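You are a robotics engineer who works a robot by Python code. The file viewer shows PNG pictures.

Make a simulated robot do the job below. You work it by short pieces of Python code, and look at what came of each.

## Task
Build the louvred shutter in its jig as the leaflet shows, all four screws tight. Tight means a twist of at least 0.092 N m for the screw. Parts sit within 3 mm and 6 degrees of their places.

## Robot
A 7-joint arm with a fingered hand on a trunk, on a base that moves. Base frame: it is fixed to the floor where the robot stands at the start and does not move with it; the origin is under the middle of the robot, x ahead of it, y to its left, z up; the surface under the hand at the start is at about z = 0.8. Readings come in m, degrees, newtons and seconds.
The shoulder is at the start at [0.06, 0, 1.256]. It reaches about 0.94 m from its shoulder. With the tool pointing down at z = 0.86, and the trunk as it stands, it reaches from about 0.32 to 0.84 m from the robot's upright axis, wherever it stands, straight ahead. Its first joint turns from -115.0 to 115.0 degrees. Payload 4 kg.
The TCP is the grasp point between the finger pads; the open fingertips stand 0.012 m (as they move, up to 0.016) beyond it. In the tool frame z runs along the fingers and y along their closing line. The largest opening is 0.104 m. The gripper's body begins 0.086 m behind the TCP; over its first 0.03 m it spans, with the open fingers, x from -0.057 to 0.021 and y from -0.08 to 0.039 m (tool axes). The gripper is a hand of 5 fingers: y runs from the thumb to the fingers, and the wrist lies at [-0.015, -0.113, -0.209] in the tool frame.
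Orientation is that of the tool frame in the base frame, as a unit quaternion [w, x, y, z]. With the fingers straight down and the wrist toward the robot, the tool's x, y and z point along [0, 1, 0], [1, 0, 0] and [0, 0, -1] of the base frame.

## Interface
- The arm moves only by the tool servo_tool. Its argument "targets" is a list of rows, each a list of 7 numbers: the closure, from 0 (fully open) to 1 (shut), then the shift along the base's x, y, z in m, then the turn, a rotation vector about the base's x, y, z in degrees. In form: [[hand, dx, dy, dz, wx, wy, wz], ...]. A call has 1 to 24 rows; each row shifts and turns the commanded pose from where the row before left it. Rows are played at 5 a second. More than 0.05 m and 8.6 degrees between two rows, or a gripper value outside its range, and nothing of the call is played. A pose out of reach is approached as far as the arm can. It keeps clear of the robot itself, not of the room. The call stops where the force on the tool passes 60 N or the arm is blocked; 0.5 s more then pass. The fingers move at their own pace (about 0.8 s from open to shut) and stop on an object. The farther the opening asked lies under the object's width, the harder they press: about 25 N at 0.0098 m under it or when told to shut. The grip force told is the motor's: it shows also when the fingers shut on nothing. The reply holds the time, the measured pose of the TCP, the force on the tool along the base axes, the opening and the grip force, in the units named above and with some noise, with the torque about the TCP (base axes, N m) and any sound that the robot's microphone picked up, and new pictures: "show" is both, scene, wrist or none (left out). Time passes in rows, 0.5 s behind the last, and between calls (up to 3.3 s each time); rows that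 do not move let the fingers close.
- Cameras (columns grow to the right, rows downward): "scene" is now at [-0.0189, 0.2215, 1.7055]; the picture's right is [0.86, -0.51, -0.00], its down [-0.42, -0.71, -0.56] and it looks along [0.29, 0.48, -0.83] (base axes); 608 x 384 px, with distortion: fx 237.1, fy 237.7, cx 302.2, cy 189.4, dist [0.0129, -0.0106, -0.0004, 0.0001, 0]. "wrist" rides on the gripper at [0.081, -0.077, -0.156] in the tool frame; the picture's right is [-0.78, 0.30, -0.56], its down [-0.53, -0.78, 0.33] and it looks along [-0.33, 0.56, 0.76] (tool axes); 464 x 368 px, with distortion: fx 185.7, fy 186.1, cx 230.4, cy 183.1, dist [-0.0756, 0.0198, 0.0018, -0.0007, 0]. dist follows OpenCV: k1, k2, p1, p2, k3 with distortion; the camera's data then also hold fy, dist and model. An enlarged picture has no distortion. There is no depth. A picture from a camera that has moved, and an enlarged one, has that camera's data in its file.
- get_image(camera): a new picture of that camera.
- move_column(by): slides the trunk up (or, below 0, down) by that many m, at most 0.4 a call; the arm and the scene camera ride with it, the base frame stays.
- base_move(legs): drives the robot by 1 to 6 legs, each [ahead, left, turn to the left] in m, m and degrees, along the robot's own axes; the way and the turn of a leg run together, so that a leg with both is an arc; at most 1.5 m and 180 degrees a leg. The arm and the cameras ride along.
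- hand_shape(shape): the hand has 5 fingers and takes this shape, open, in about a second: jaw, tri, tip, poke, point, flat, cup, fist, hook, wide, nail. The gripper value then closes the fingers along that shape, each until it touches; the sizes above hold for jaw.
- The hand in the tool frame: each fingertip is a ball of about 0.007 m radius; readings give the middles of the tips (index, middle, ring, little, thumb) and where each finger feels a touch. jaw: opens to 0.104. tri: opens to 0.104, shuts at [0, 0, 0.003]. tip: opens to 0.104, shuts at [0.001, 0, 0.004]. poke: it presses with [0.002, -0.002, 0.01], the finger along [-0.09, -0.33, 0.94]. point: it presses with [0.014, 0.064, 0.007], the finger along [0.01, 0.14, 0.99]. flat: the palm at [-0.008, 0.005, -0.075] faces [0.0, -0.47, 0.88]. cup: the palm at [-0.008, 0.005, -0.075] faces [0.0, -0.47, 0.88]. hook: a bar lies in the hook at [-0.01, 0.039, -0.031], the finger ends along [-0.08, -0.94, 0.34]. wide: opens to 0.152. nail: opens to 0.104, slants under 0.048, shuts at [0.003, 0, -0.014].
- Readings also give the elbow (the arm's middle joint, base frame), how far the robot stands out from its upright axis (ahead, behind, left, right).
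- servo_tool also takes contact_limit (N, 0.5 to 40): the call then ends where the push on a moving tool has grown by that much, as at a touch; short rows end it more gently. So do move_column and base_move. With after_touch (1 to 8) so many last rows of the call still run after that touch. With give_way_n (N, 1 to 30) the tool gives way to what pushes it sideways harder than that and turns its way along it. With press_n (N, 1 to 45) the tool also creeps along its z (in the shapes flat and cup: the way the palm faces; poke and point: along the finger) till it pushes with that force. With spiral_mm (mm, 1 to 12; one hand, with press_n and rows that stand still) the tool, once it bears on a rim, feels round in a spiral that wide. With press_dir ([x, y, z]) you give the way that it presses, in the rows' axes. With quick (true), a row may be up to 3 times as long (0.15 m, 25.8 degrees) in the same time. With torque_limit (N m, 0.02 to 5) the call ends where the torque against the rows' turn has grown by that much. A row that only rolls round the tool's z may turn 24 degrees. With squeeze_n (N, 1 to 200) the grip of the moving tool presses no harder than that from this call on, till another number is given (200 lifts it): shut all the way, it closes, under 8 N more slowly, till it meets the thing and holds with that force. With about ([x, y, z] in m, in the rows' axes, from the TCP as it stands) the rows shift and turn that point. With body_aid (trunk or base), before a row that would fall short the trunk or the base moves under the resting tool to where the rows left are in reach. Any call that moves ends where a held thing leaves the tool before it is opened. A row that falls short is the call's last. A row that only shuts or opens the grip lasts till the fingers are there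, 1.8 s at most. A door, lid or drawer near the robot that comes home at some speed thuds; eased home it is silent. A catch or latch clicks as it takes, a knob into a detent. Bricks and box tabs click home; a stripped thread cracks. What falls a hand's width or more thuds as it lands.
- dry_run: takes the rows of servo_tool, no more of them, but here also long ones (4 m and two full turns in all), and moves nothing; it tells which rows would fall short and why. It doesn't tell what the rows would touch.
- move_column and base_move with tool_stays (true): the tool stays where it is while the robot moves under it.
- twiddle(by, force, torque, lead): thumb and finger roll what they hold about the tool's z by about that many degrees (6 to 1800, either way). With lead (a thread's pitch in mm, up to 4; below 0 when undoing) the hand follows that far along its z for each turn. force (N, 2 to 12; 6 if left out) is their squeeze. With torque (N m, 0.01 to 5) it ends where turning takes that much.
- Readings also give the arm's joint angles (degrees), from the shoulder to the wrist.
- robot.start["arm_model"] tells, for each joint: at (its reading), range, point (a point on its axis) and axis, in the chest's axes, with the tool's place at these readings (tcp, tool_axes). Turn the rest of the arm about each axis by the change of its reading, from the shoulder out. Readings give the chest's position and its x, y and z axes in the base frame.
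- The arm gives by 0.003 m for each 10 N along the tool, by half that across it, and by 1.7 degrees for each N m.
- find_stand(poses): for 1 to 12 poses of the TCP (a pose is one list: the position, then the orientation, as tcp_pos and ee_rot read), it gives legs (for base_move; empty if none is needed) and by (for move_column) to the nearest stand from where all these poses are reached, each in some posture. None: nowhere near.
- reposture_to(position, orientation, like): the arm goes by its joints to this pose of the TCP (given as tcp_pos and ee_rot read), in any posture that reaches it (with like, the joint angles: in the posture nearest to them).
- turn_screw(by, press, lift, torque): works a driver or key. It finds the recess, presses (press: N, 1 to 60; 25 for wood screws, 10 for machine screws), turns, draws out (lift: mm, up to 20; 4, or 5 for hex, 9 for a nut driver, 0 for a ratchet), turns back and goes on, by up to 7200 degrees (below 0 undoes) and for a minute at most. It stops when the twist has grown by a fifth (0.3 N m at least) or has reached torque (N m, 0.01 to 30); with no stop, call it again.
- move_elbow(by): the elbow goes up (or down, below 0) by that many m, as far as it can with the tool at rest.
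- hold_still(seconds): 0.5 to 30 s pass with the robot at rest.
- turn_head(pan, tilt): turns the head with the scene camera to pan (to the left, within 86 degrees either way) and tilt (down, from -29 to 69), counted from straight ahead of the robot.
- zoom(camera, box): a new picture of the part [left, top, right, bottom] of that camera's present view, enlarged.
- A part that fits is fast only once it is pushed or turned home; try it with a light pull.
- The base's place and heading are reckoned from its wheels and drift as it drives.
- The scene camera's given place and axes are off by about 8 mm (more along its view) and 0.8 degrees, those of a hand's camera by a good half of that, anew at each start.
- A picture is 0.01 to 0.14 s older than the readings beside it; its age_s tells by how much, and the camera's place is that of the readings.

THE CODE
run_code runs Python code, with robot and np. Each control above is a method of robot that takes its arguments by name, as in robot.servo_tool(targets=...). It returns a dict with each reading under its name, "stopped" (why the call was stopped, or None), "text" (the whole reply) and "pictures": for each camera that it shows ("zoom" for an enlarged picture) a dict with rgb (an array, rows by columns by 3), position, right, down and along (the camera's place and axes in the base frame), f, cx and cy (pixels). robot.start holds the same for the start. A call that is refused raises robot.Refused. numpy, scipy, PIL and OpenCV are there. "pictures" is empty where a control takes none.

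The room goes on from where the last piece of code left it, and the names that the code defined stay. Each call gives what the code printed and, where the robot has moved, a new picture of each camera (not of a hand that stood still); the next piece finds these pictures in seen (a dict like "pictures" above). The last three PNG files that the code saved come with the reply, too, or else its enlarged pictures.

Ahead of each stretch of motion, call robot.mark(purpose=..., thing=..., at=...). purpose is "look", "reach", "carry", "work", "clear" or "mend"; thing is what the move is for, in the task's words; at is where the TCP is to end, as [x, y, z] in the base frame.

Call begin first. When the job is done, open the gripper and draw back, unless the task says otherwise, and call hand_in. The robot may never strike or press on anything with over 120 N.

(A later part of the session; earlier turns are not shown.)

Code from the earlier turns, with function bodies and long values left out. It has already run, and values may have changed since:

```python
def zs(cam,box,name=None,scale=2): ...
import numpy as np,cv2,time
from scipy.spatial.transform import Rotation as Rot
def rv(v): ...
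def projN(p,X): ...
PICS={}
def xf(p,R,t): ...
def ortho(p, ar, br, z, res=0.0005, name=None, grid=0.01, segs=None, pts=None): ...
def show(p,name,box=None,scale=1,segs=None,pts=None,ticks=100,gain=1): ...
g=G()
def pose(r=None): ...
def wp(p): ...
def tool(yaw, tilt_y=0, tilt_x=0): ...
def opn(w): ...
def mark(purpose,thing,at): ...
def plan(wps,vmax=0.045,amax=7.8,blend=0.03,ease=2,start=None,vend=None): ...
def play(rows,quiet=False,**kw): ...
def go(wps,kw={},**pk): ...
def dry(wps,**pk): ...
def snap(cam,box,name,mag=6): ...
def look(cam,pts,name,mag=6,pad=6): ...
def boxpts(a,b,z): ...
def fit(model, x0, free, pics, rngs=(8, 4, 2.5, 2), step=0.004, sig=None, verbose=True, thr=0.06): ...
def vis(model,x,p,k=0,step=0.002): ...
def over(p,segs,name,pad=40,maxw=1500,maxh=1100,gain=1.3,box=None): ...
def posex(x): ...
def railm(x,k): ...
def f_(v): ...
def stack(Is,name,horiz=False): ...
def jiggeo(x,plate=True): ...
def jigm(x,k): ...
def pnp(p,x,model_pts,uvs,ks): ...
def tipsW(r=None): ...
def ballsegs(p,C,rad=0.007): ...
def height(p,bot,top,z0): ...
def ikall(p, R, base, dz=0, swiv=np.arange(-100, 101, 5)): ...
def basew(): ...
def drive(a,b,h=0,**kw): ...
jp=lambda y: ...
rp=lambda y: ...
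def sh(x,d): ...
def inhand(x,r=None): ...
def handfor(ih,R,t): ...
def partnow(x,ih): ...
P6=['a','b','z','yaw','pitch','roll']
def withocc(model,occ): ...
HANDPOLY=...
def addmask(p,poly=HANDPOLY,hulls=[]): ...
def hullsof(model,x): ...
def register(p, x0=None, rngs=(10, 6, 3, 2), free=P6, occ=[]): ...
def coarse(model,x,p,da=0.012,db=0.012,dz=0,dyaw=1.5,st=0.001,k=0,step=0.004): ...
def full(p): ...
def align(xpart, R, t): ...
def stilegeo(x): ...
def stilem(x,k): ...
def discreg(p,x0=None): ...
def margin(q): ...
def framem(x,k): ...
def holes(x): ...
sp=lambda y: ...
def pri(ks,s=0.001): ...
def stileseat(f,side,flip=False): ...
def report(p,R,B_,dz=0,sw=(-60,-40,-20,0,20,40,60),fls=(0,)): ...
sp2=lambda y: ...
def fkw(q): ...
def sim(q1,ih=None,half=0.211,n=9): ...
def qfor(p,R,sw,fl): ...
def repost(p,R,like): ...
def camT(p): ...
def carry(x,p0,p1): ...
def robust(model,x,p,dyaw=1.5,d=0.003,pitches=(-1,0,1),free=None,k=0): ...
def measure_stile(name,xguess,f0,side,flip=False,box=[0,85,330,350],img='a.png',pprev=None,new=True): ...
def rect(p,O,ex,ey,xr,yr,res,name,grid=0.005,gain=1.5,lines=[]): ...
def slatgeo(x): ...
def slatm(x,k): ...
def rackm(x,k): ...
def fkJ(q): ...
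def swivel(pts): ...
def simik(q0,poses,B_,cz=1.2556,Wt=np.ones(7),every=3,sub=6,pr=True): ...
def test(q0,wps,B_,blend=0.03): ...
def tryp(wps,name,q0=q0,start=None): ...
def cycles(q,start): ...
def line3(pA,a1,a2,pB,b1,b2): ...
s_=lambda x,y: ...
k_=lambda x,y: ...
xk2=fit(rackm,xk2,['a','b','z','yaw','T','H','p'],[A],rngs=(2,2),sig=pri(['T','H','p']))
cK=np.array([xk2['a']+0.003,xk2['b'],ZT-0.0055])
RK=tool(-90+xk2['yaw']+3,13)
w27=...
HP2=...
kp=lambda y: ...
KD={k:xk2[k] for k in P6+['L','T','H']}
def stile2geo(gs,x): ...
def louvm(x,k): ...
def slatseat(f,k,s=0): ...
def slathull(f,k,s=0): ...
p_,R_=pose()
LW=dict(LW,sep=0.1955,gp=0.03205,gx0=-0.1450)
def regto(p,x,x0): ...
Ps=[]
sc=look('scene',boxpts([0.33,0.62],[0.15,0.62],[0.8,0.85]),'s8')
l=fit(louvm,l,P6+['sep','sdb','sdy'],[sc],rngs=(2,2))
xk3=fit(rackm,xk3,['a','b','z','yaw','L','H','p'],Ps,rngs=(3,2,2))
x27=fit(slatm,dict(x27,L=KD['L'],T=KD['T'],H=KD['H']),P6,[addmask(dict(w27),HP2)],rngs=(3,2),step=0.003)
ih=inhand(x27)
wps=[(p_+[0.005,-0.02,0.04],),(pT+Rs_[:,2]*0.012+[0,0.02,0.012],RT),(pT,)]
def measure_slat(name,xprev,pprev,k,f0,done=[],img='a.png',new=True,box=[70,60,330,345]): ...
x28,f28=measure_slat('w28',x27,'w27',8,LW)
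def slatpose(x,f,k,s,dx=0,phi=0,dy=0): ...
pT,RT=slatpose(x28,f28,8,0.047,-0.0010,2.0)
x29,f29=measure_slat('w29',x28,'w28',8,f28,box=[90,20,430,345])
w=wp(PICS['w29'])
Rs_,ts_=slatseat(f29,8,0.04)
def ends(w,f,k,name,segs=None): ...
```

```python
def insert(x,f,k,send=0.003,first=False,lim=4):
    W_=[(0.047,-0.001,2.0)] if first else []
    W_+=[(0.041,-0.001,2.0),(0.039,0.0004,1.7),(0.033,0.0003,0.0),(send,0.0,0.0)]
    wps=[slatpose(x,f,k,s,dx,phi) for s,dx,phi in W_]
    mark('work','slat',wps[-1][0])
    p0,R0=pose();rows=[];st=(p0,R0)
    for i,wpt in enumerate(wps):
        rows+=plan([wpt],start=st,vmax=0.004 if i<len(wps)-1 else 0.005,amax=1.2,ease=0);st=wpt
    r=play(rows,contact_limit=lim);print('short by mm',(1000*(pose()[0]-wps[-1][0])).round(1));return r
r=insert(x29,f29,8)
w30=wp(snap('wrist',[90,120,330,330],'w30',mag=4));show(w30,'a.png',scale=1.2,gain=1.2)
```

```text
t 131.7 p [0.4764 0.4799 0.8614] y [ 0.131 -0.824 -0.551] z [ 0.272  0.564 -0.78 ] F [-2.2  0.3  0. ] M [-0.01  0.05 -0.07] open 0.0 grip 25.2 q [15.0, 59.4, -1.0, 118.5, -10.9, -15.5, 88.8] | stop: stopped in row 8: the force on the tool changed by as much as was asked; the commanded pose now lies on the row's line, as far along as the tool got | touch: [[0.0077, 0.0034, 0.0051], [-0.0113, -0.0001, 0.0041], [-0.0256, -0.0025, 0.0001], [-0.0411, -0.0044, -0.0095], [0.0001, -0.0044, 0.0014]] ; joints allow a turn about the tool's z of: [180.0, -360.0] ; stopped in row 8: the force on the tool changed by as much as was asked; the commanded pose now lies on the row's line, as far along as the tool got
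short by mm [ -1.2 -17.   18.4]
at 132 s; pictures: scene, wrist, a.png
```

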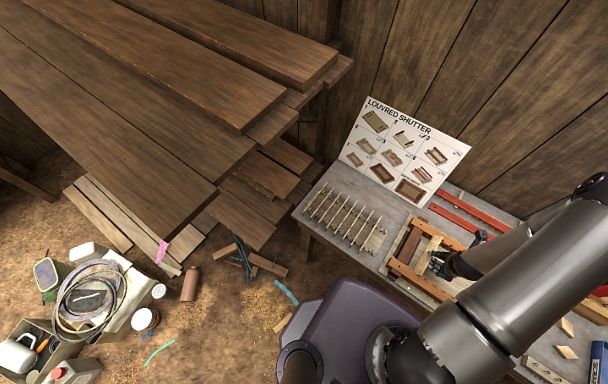

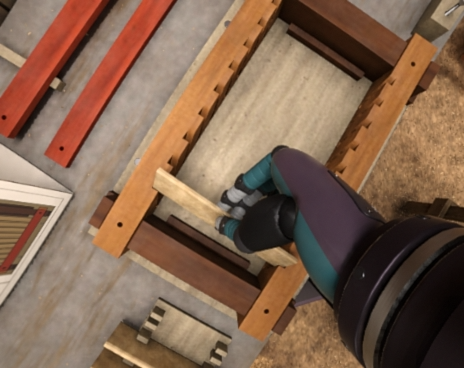

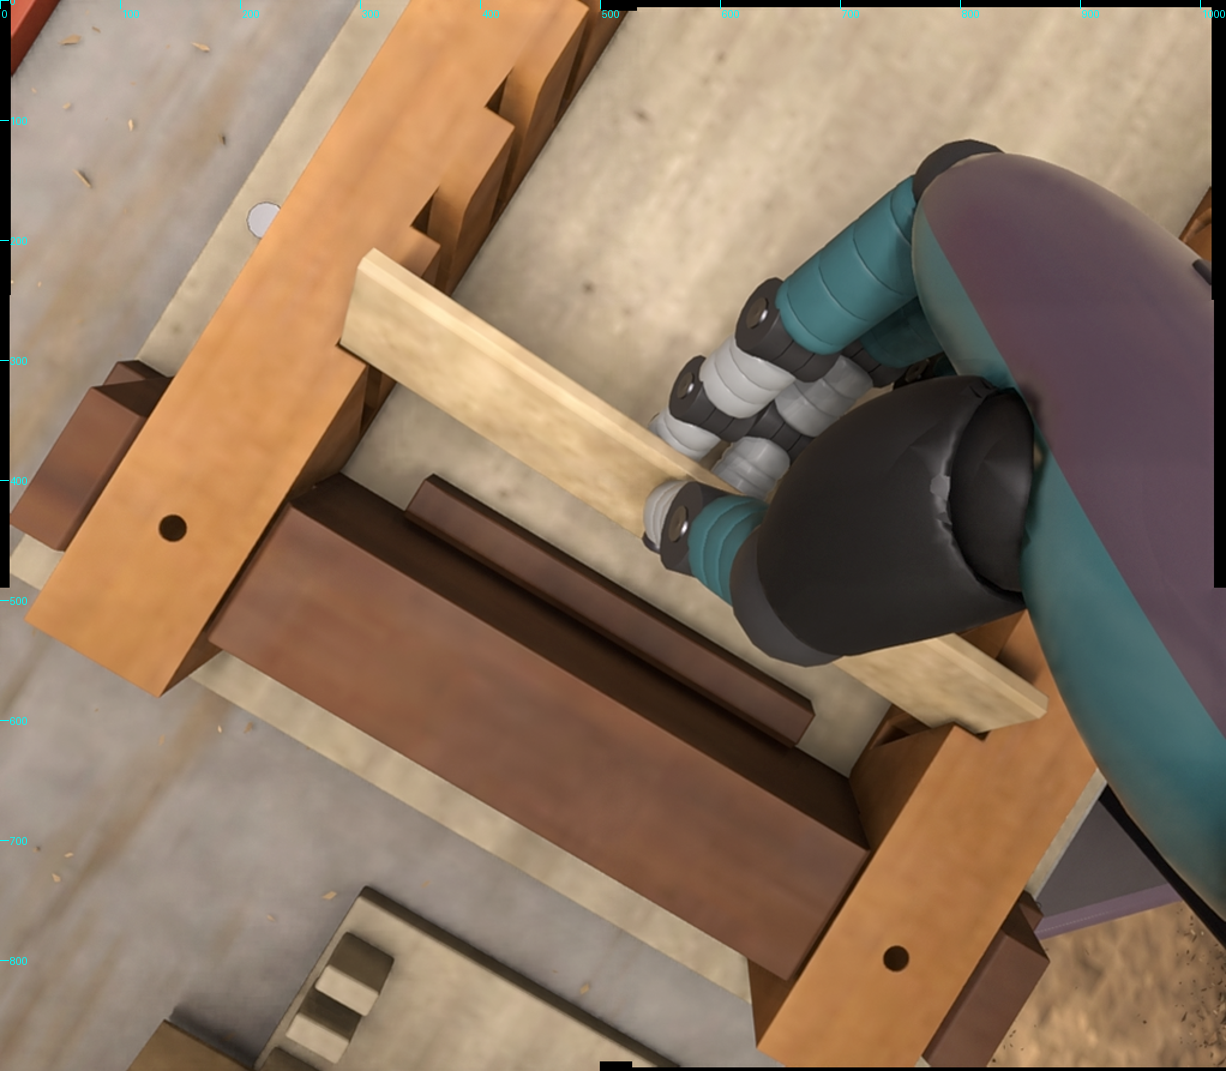

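```python
w=wp(PICS['w30'])
x30=robust(slatm,carry(x29,wp(PICS['w29']),w),addmask(dict(w),HP2),dyaw=3,d=0.003,pitches=(-3,-1.5,0,1.5))
x30,f30=measure_slat('w30',x30,'w30',8,f29,new=False)
ends(w,f30,8,'b.png')
print(g.log[-1])
```

```text
n [98] med 0.26 in 0.95 a=0.4735(0.0002) b=0.4999(0.0001) z=0.8443(0.0003) yaw=-2.9756(0.1067) pitch=-3.4896(0.6071) roll=38.8084(0.1643)
n [97] med 0.22 in 0.95 a=0.4739(0.0002) b=0.5002(0.0001) z=0.8429(0.0004) yaw=-2.9912(0.0998) pitch=-3.6374(0.5744) roll=39.0402(0.1689)
n [243] med 0.29 in 0.92 a=0.4723(0.0001) b=0.3786(0.0001) z=0.8161(0.0003) yaw=-0.4439(0.0336) pitch=-0.1151(0.0759) roll=-0.2763(0.0986) sep=0.1964(0.0002) sdb=-0.0006(0.0002)
far  end (length, across, out) mm [ 0.5  1.  35.3]
near end (length, across, out) mm [ 1.  -0.3 22.4]
rot [-0.76 -4.22  0.41]
time: 131.7
tcp_pos: [0.2312, 0.6355, 0.8614]
ee_rot: [-0.321, 0.916, 0.224, 0.084]
ft_force: [-2.1, -0.6, 0.0]
torque: [-0.03, 0.04, -0.07]
opening: 0.0
grasp_force: 25.2
shape: jaw
fingertips: [[0.0063, 0.0067, 0.005], [-0.0103, 0.0053, 0.0034], [-0.0266, 0.0024, 0.0], [-0.041, -0.0004, -0.013], [0.0005, -0.0089, 0.0019]]
touch: [[0.0077, 0.0034, 0.0051], [-0.0113, -0.0001, 0.0041], [-0.0256, -0.0025, 0.0001], [-0.0411, -0.0044, -0.0095], [0.0001, -0.0044, 0.0014]]
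joint angles: [15.0, 59.4, -1.0, 118.5, -10.9, -15.5, 88.8]
elbow: [0.1513, 0.582, 1.4345]
joints allow a turn about the tool's z of: [180.0, -360.0]
trunk travel left (down, up): [-0.836, 0.154]
robot x, y, heading: [-0.2063, 0.5029, 25.0]
stands out: [0.468, 0.276, 0.278, 0.276]
chest position: [-0.2017, 0.5042, 1.2567]
chest axes: [[0.9069, 0.4213, -0.0013], [-0.4213, 0.9069, -0.0002], [0.0011, 0.0007, 1.0]]
head pan, tilt: [35.0, 60.1]
stopped in row 8: the force on the tool changed by as much as was asked; the commanded pose now lies on the row's line, as far along as the tool got
at 132 s; pictures: a.png, b.png
```

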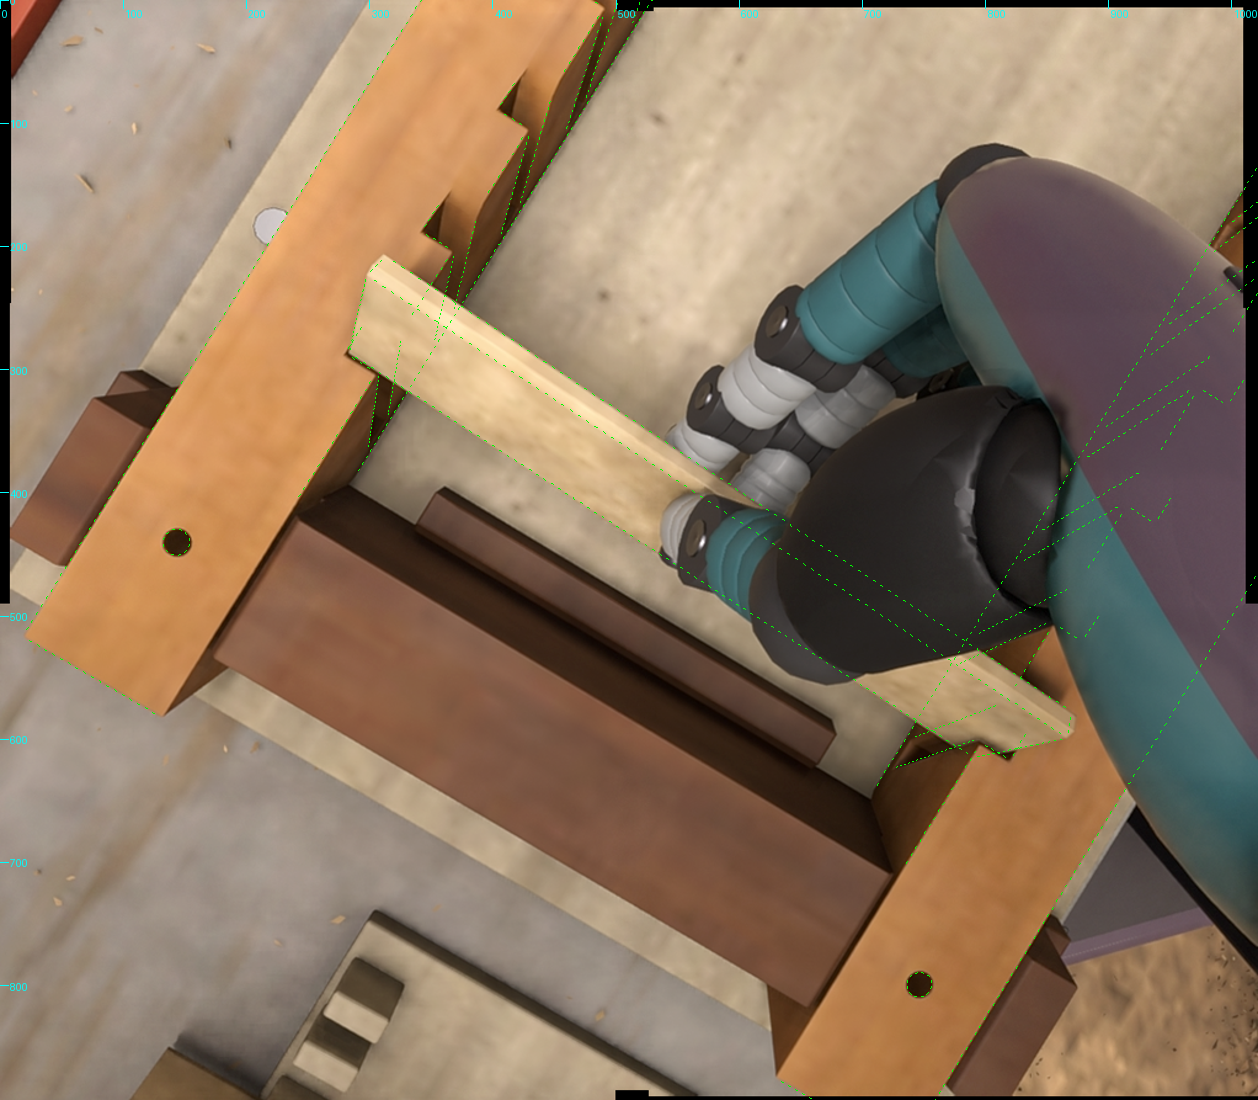

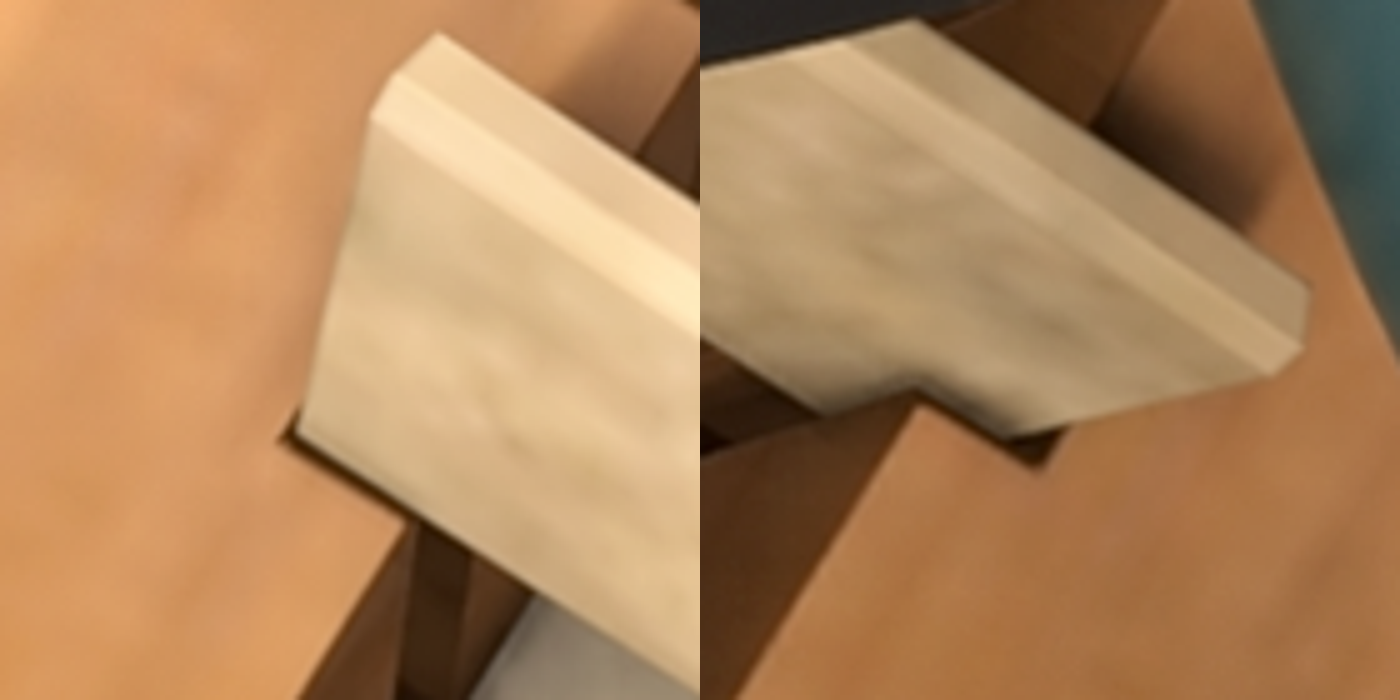

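```python
def runw(wps,vmax=0.004,amax=1.2,**kw):
    rows=[];st=pose()
    for wpt in wps: rows+=plan([wpt],start=st,vmax=vmax,amax=amax,ease=0);st=wpt[:2]
    r=play(rows,**kw);print('short by mm',(1000*(pose()[0]-wps[-1][0])).round(1));return r
wps=[slatpose(x30,f30,8,0.029,-0.0007,-4.0,0.0),slatpose(x30,f30,8,0.027,-0.0007,0,-0.0002),slatpose(x30,f30,8,0.003,-0.0007,0,-0.0002)]
mark('work','slat',wps[-1][0])
r=runw(wps,vmax=0.005,amax=1.5,contact_limit=4)
w31=wp(snap('wrist',[90,120,330,330],'w31',mag=4));show(w31,'a.png',scale=1.2,gain=1.2)
```

```text
t 133.4 p [0.478  0.4801 0.8632] y [ 0.137 -0.808 -0.573] z [ 0.208  0.589 -0.781] F [-1.3 -0.6 -0.6] M [-0.    0.07 -0.06] open 0.0 grip 24.9 q [17.6, 59.0, 1.1, 116.1, -13.8, -9.5, 87.6] | stop: stopped in row 6: the force on the tool changed by as much as was asked; the commanded pose now lies on the row's line, as far along as the tool got | touch: [[0.0064, 0.0026, 0.0052], [-0.0108, -0.0001, 0.0043], [-0.0269, -0.0032, -0.0014], [-0.0431, -0.0044, -0.0115], [0.0003, -0.0039, 0.0023]] ; joints allow a turn about the tool's z of: [170.0, -340.0] ; stopped in row 6: the force on the tool changed by as much as was asked; the commanded pose now lies on the row's line, as far along as the tool got
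short by mm [  0.8 -15.8  22.5]
at 133 s; pictures: scene, wrist, a.png
```

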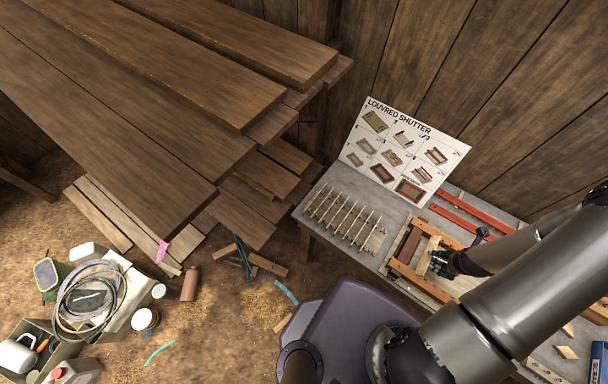

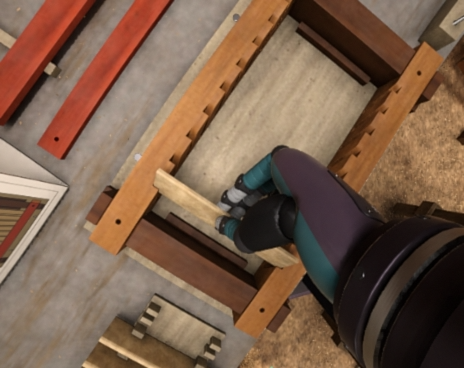

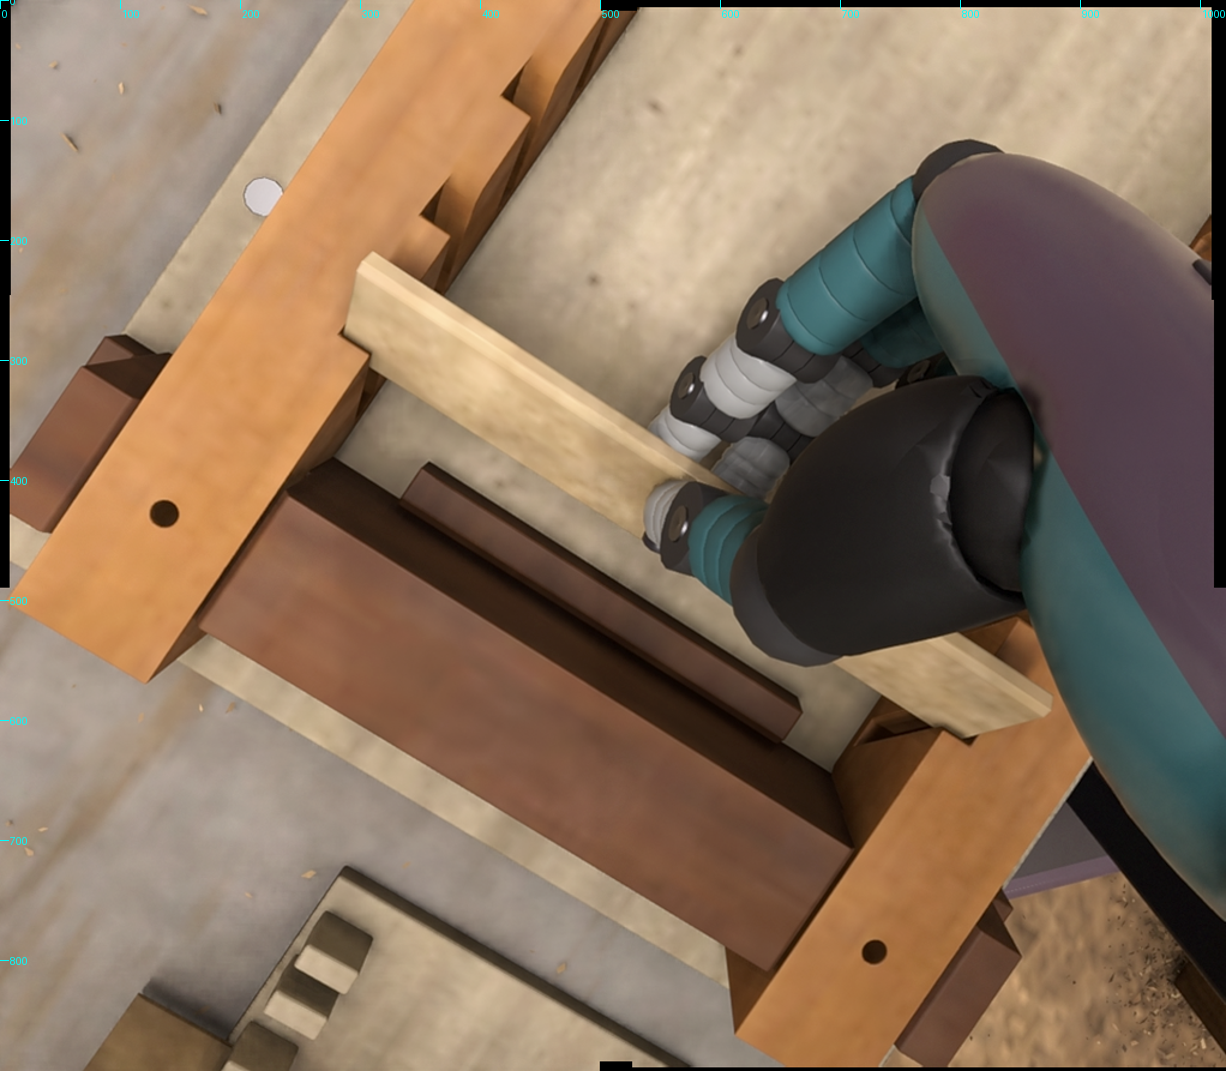

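```python
w=wp(PICS['w31'])
x31=robust(slatm,carry(x30,wp(PICS['w30']),w),addmask(dict(w),HP2),dyaw=3,d=0.003,pitches=(-1.5,0,1.5))
x31,f31=measure_slat('w31',x31,'w31',8,f30,new=False,img=None)
Rs_,ts_=slatseat(f31,8);p_,R_=pose()
print('F,M in slat axes',Rs_.T@g.Rw@g.last['ft_force'],Rs_.T@g.Rw@g.last['torque'])
for nm,x_ in(('w27',x27),('w28',x28),('w29',x29),('w30',x30),('w31',x31)):
    w_=wp(PICS[nm]);Rc,tc=camT(w_);R,t=posex(x_)
    if nm=='w27': R0_,t0_=Rc.T@R,Rc.T@(t-tc)
    print(nm,(1000*R0_.T@(Rc.T@(t-tc)-t0_)).round(1),np.degrees(Rot.from_matrix(R0_.T@Rc.T@R).as_rotvec()).round(1))
wz=wp(snap('wrist',[135,160,190,215],'z1',mag=6));wz2=wp(snap('wrist',[255,235,310,290],'z2',mag=6))
stack([show(wz,None,scale=1.7,ticks=0,gain=1.3),show(wz2,None,scale=1.7,ticks=0,gain=1.3)],'b.png',True)
print(g.log[-1])
```

```text
n [101] med 0.23 in 0.94 a=0.4743(0.0002) b=0.5002(0.0001) z=0.8407(0.0003) yaw=0.2395(0.0924) pitch=1.1094(0.4649) roll=40.5351(0.1438)
n [101] med 0.23 in 0.94 a=0.4743(0.0002) b=0.5002(0.0001) z=0.8407(0.0003) yaw=0.2431(0.0917) pitch=1.1182(0.4598) roll=40.5384(0.1442)
n [239] med 0.27 in 0.96 a=0.4728(0.0001) b=0.3783(0.0001) z=0.8145(0.0003) yaw=-0.4225(0.0296) pitch=-0.2761(0.0660) roll=-0.2648(0.0991) sep=0.1964(0.0001) sdb=-0.0004(0.0002)
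far  end (length, across, out) mm [ 0.7 -0.2 25.7]
near end (length, across, out) mm [ 0.8  0.6 30.6]
rot [ 0.8   1.59 -0.28]
F,M in slat axes [-1.2751 -0.8669 -0.0516] [-0.003   0.0132 -0.089 ]
w27 [0. 0. 0.] [ 0. -0. -0.]
w28 [-0.4 -0.  -0.9] [ 0.8  0.1 -0. ]
w29 [-0.2 -0.1 -1.1] [0.8 0.6 0.2]
w30 [ 1.4  0.2 -1.2] [ 0.4 -3.8  1.1]
w31 [ 1.4  0.2 -1.6] [ 1.  -1.9  0.5]
time: 133.4
tcp_pos: [0.2325, 0.6363, 0.8632]
ee_rot: [-0.327, 0.914, 0.235, 0.052]
ft_force: [-0.9, -1.1, -0.6]
torque: [-0.03, 0.06, -0.06]
opening: 0.0
grasp_force: 24.9
shape: jaw
fingertips: [[0.0063, 0.0067, 0.005], [-0.0103, 0.0053, 0.0034], [-0.0279, 0.0035, 0.0003], [-0.0419, 0.0011, -0.0132], [0.0005, -0.0089, 0.0019]]
touch: [[0.0064, 0.0026, 0.0052], [-0.0108, -0.0001, 0.0043], [-0.0269, -0.0032, -0.0014], [-0.0431, -0.0044, -0.0115], [0.0003, -0.0039, 0.0023]]
joint angles: [17.6, 59.0, 1.1, 116.1, -13.8, -9.5, 87.6]
elbow: [0.1497, 0.5662, 1.4395]
joints allow a turn about the tool's z of: [170.0, -340.0]
trunk travel left (down, up): [-0.836, 0.154]
robot x, y, heading: [-0.2063, 0.5029, 25.0]
stands out: [0.469, 0.276, 0.277, 0.276]
chest position: [-0.2013, 0.5042, 1.2567]
chest axes: [[0.9069, 0.4214, -0.0015], [-0.4214, 0.9069, -0.0001], [0.0014, 0.0007, 1.0]]
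head pan, tilt: [35.0, 60.1]
stopped in row 6: the force on the tool changed by as much as was asked; the commanded pose now lies on the row's line, as far along as the tool got
at 133 s; pictures: b.png
```

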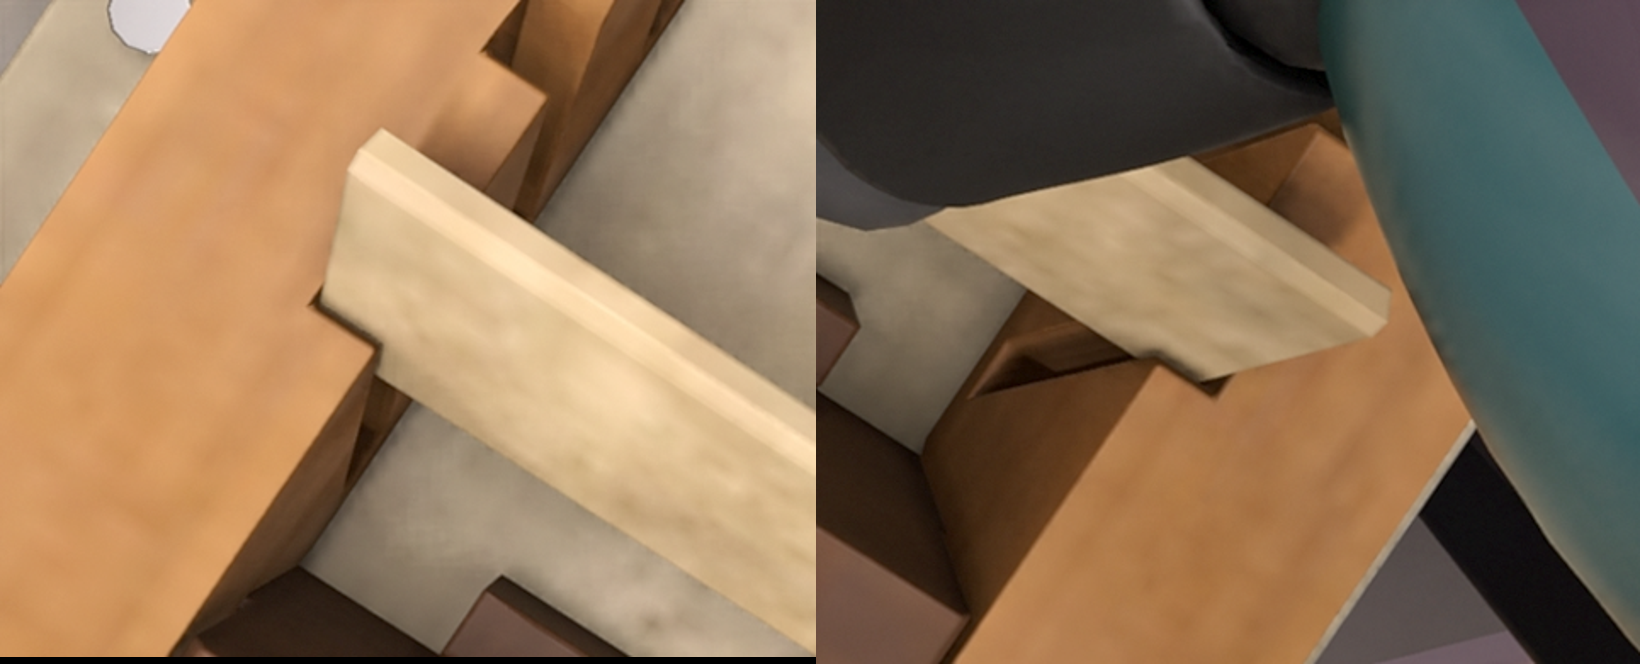

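```python
p_,R_=pose()
pa,Ra=slatpose(x31,f31,8,0.028,-0.0005,0.5,-0.0005);Ra=rv(Rs_[:,2]*-0.5)@Ra
wps=[(pa,Ra),(pa-Rs_[:,2]*0.026,Ra)]
print((Rs_.T@(pa-p_)*1000).round(1))
mark('work','slat',wps[-1][0])
r=runw(wps,vmax=0.005,amax=1.5,contact_limit=8)
print('F,M in slat axes',Rs_.T@g.Rw@g.last['ft_force'],Rs_.T@g.Rw@g.last['torque'])
w32=wp(snap('wrist',[90,120,330,330],'w32',mag=4));show(w32,'a.png',scale=1.2,gain=1.2)
```

```text
[-1.8 -0.3 -0.1]
t 135.3 p [0.4787 0.4953 0.8411] y [ 0.133 -0.819 -0.558] z [ 0.218  0.573 -0.79 ] F [0.4 1.4 3.2] M [-0.02  0.05 -0.05] open 0.0 grip 24.9 q [12.2, 62.6, -1.1, 115.6, -9.7, -13.3, 88.6] | stop: None | touch: [[0.0073, 0.0017, 0.0043], [-0.0111, -0.0012, 0.0034], [-0.0272, -0.0019, -0.0008], [-0.0424, -0.0055, -0.0112], [0.0004, -0.0054, 0.0035]] ; joints allow a turn about the tool's z of: [170.0, -360.0]
short by mm [ 2.3 -1.3 -1.9]
F,M in slat axes [0.4487 3.1592 1.5323] [-0.0203  0.0088 -0.0722]
at 135 s; pictures: scene, wrist, a.png
```

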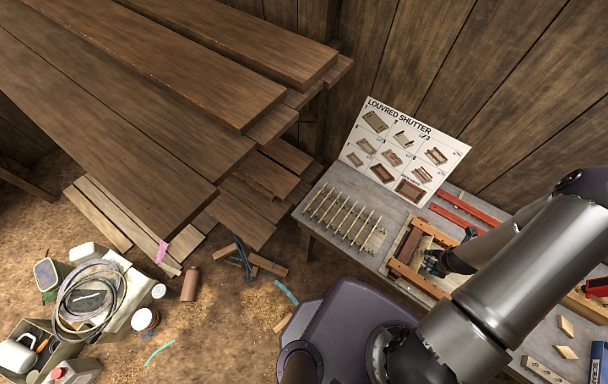

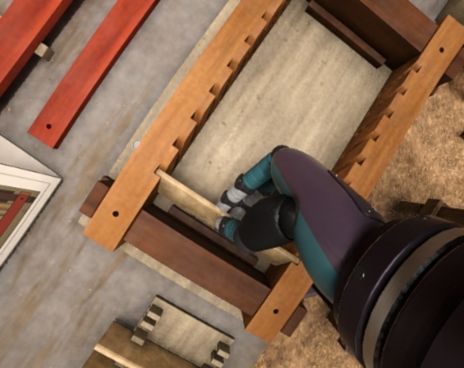

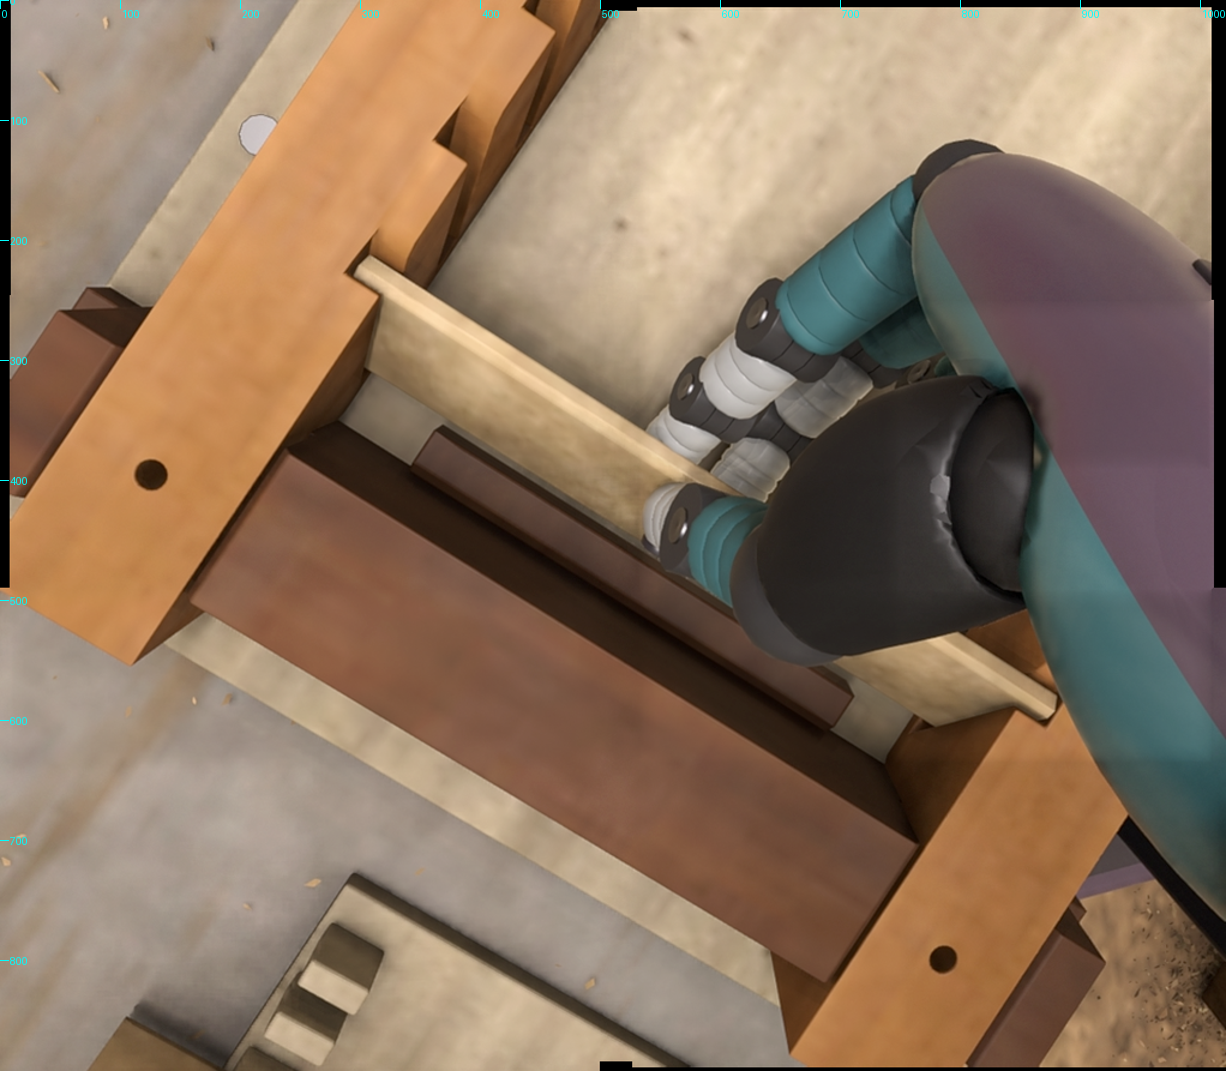

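```python
import inspect
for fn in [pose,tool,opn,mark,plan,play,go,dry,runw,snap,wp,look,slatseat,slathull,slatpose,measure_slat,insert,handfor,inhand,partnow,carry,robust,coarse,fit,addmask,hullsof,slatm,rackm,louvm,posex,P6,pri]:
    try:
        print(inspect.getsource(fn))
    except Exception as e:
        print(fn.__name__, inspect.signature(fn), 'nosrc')
print(pose(), g.grip)
```

```text
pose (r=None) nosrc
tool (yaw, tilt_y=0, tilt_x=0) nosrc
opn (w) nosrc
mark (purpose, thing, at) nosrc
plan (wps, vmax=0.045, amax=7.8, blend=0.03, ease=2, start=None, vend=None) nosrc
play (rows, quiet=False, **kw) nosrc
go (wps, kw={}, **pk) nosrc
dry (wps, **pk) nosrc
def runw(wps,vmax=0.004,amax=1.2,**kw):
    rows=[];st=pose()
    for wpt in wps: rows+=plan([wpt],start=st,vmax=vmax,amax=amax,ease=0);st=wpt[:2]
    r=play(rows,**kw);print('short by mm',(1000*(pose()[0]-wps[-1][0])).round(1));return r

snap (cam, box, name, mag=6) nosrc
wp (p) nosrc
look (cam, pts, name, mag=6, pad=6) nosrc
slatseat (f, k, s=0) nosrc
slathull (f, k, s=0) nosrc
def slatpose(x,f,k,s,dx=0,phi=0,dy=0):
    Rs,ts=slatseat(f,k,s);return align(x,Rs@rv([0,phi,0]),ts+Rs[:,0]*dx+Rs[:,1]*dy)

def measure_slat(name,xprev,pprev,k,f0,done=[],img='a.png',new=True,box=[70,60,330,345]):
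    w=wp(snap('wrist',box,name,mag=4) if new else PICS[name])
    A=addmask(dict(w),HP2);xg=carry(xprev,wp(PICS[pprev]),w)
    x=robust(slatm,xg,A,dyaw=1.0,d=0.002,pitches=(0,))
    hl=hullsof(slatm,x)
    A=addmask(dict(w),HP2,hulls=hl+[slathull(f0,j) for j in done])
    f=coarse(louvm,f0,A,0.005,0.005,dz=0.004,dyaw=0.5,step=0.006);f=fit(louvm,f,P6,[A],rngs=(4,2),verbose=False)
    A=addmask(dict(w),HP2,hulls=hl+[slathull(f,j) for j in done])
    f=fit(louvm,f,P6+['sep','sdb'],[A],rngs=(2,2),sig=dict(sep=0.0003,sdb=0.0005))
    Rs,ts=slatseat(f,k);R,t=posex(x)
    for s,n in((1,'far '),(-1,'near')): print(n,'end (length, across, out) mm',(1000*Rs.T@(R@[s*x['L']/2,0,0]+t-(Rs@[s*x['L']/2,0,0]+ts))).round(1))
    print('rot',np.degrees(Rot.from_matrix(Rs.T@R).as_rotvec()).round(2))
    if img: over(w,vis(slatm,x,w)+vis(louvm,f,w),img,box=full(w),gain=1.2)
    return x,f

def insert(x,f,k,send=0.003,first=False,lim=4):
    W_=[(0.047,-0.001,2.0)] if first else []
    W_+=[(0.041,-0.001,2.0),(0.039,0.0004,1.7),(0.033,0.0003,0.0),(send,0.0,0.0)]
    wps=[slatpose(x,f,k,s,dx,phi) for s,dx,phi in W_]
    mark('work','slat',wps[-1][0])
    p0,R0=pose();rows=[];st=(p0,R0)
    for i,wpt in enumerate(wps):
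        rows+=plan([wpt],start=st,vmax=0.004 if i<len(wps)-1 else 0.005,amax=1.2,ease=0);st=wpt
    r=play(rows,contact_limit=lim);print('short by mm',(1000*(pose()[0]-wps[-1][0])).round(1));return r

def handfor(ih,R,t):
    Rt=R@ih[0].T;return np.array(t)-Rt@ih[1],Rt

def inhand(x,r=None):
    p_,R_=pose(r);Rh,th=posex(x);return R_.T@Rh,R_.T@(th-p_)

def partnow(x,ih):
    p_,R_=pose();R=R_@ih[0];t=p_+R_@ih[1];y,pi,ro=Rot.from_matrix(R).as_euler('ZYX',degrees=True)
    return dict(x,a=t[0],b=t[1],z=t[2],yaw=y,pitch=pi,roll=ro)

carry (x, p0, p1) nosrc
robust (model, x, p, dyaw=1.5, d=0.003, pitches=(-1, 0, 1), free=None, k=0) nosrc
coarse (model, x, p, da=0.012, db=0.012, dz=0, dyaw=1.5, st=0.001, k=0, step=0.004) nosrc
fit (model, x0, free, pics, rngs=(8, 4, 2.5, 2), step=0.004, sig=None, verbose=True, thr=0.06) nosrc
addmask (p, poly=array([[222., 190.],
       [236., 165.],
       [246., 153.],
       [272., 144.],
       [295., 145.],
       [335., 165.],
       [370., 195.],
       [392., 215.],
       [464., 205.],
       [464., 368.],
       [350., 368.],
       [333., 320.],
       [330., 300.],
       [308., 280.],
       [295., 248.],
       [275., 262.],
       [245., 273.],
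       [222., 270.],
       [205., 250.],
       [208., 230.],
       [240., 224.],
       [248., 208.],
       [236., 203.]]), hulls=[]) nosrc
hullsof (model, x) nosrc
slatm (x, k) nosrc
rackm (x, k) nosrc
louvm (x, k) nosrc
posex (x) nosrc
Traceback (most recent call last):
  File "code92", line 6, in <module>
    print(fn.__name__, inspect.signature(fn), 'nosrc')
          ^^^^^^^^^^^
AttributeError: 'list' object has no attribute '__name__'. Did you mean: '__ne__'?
at 135 s; pictures: none, as the robot has not moved
```

```python
print(pose(), g.grip, KD, LW, xk2, f31, ih, x27)
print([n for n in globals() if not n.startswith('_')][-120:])
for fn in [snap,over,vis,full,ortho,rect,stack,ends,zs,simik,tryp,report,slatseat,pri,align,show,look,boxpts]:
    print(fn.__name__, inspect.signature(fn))
print(list(PICS.keys())[-15:])
r=robot.get_image(camera='wrist'); 
from PIL import Image
Image.fromarray(r['pictures']['wrist']['rgb']).resize((928,736),Image.LANCZOS).save('w.png')
r=robot.get_image(camera='scene'); 
Image.fromarray(r['pictures']['scene']['rgb']).resize((1216,768),Image.LANCZOS).save('s.png')
```

```text
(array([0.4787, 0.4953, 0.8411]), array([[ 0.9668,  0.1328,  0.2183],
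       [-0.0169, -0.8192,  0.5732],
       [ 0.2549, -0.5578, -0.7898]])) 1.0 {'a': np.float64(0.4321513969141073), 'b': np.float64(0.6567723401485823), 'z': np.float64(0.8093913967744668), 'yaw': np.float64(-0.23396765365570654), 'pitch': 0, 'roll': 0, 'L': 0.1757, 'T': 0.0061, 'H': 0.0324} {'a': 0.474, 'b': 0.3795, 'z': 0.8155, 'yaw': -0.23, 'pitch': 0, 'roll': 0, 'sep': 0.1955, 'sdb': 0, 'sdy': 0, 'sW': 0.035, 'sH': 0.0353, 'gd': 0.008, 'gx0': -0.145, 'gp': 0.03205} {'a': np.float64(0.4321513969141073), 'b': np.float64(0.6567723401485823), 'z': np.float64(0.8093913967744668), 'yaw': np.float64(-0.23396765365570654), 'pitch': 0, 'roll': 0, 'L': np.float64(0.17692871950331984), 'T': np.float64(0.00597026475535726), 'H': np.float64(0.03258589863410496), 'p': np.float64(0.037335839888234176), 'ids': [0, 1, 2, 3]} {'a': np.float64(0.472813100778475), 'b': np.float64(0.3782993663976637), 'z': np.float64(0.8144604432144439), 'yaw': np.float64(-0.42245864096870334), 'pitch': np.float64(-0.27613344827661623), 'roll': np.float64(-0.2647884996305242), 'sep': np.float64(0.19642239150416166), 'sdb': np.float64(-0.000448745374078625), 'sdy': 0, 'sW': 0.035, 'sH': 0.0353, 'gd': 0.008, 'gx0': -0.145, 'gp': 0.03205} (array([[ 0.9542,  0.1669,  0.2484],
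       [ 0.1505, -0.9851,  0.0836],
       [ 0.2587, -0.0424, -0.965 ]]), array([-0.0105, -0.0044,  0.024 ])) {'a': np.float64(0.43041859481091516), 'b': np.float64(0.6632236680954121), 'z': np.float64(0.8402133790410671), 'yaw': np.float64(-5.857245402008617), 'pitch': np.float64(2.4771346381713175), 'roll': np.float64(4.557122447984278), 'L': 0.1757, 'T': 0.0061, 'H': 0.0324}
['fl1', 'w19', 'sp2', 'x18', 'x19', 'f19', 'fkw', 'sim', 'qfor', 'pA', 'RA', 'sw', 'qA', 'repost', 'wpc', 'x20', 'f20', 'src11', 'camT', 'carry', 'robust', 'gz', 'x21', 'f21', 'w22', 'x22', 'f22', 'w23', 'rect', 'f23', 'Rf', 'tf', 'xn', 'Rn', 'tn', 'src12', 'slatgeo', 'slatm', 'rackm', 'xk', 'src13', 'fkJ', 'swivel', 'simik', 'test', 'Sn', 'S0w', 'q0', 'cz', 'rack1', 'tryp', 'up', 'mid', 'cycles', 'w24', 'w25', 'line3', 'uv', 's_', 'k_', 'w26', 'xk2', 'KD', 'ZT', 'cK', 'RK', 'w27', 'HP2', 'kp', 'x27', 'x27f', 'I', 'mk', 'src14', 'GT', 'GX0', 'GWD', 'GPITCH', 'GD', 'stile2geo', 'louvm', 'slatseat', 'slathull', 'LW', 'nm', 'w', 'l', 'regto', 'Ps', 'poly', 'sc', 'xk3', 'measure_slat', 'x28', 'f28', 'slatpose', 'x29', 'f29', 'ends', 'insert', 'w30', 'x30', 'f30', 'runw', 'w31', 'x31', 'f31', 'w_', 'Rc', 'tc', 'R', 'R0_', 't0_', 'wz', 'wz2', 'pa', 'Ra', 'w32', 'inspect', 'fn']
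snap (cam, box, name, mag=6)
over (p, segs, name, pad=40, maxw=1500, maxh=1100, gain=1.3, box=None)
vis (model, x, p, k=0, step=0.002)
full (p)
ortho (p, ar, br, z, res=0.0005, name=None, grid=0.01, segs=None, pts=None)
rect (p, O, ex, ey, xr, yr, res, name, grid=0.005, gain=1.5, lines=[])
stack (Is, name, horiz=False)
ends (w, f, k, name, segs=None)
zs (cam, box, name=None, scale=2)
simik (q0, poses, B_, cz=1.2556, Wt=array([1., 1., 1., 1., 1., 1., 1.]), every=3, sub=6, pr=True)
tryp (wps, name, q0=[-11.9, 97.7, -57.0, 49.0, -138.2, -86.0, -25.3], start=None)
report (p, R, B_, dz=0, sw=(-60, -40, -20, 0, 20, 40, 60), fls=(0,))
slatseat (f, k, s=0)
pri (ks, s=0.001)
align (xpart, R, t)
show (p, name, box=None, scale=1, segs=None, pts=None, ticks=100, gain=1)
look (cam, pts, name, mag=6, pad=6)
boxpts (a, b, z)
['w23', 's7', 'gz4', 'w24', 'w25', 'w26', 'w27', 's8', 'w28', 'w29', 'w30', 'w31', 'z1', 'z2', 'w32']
at 135 s; pictures: w.png, s.png
```

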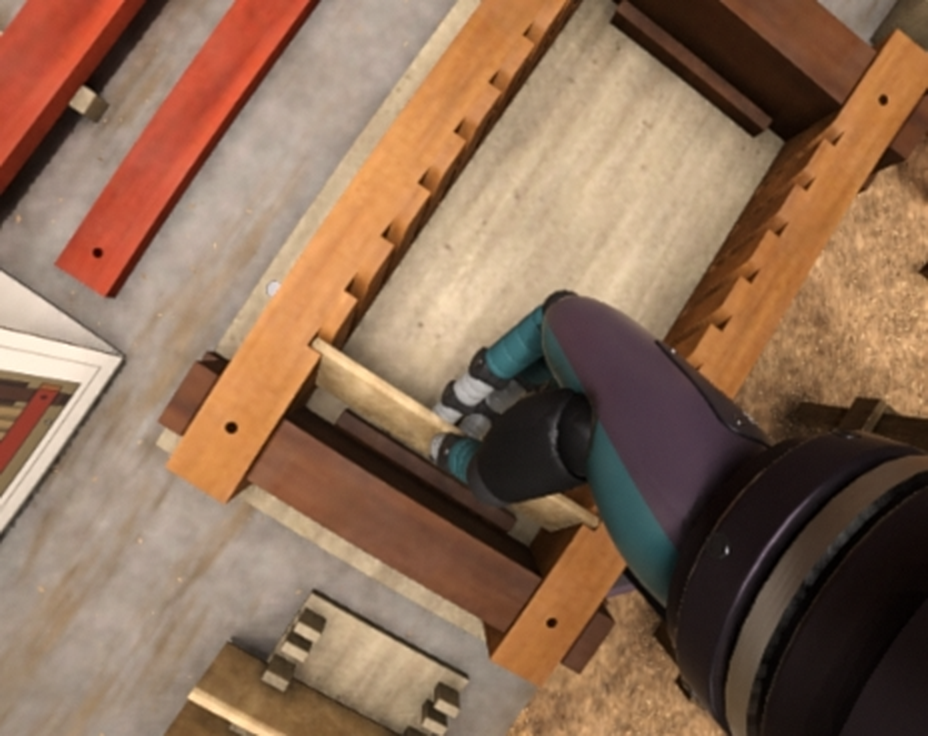

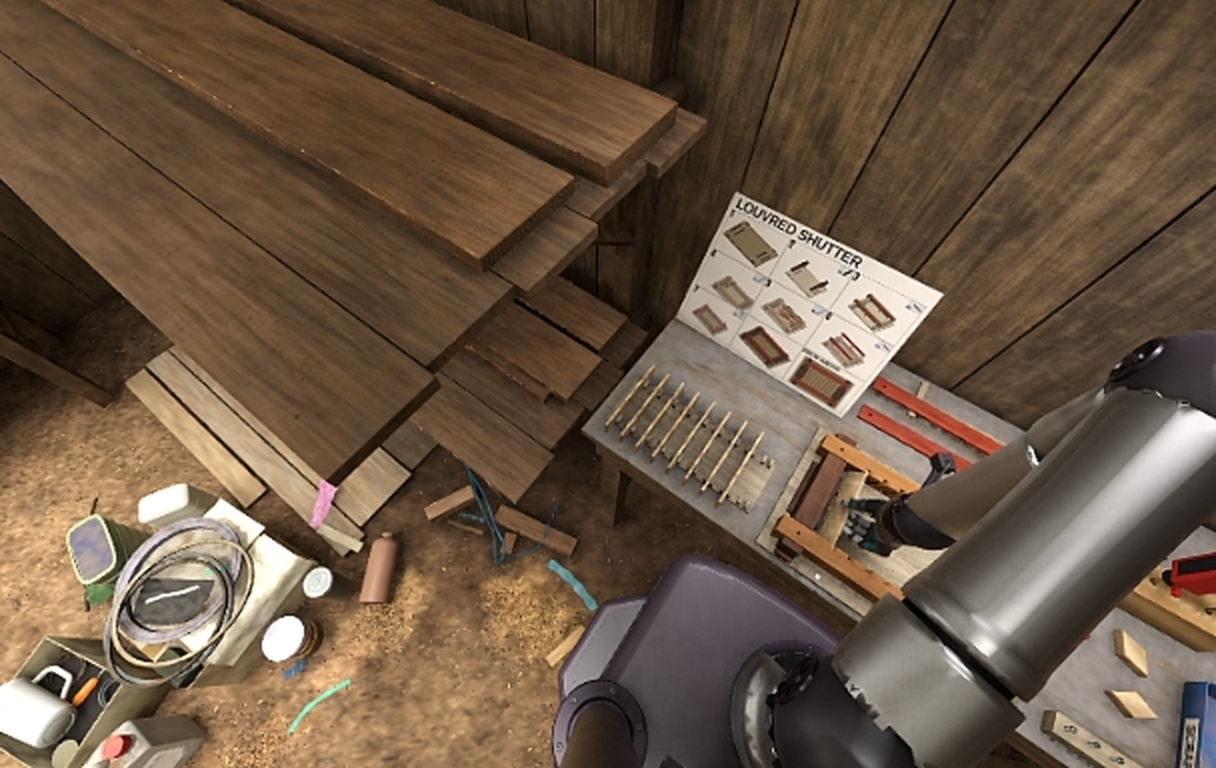

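```python
def rackslat(i,xk=None):
    xk=xk or xk2
    R=rv([0,0,xk['yaw']]);return R,np.array([xk['a'],xk['b'],xk['z']])+R[:,1]*xk['p']*i
R1,t1=rackslat(1)
pK,RK2=handfor(ih,R1,t1);print(t1,pK,RK2.round(3))
print(cK,RK.round(3))
print(np.degrees(Rot.from_matrix(RK2@RK.T).as_rotvec()))
for ty in (8,9,13,17,18):
    print(ty,np.degrees(Rot.from_matrix(RK2@tool(-90-0.23+9,ty).T).as_rotvec()).round(1))
print(g.last.keys())
print(g.last['text'])
Rs,ts=slatseat(f31,8);print(Rs,ts)
```

```text
[0.4323 0.6941 0.8094] [0.4368 0.6925 0.8355] [[ 0.955  0.147  0.258]
 [ 0.163 -0.986 -0.043]
 [ 0.248  0.084 -0.965]]
[0.4352 0.6568 0.8365] [[ 0.973  0.048  0.225]
 [ 0.047 -0.999  0.011]
 [ 0.225  0.    -0.974]]
[-4.6368 -1.8972  5.7456]
8 [-3.8 -7.1 -0. ]
9 [-3.9 -6.1 -0.1]
13 [-4.5 -2.1 -0.3]
17 [-5.1  1.8 -0.4]
18 [-5.3  2.8 -0.5]
dict_keys(['stopped', 'text', 'time', 'tcp_pos', 'ee_rot', 'ft_force', 'torque', 'opening', 'grasp_force', 'shape', 'fingertips', 'touch', 'joint angles', 'elbow', "joints allow a turn about the tool's z of", 'trunk travel left (down, up)', 'robot x, y, heading', 'stands out', 'chest position', 'chest axes', 'head pan, tilt', 'pictures'])
time: 135.3
tcp_pos: [0.2268, 0.6504, 0.8411]
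ee_rot: [-0.319, 0.917, 0.233, 0.058]
ft_force: [-0.2, 1.5, 3.2]
torque: [-0.04, 0.04, -0.05]
opening: 0.0
grasp_force: 24.9
shape: jaw
fingertips: [[0.0063, 0.0067, 0.005], [-0.0111, 0.0045, 0.0038], [-0.0279, 0.0035, 0.0003], [-0.0419, 0.0011, -0.0132], [-0.0002, -0.0092, 0.0014]]
touch: [[0.0073, 0.0017, 0.0043], [-0.0111, -0.0012, 0.0034], [-0.0272, -0.0019, -0.0008], [-0.0424, -0.0055, -0.0112], [0.0004, -0.0054, 0.0035]]
joint angles: [12.2, 62.6, -1.1, 115.6, -9.7, -13.3, 88.6]
elbow: [0.154, 0.5993, 1.4172]
joints allow a turn about the tool's z of: [170.0, -360.0]
trunk travel left (down, up): [-0.836, 0.154]
robot x, y, heading: [-0.2063, 0.5029, 25.0]
stands out: [0.468, 0.276, 0.278, 0.276]
chest position: [-0.2014, 0.5047, 1.2567]
chest axes: [[0.9069, 0.4213, -0.0016], [-0.4213, 0.9069, -0.0005], [0.0013, 0.0011, 1.0]]
head pan, tilt: [35.0, 60.1]
[[ 0.9999  0.0045 -0.0101]
 [-0.0099  0.769  -0.6392]
 [ 0.0048  0.6392  0.769 ]] [0.4738 0.5181 0.8189]
at 135 s; pictures: none, as the robot has not moved
```

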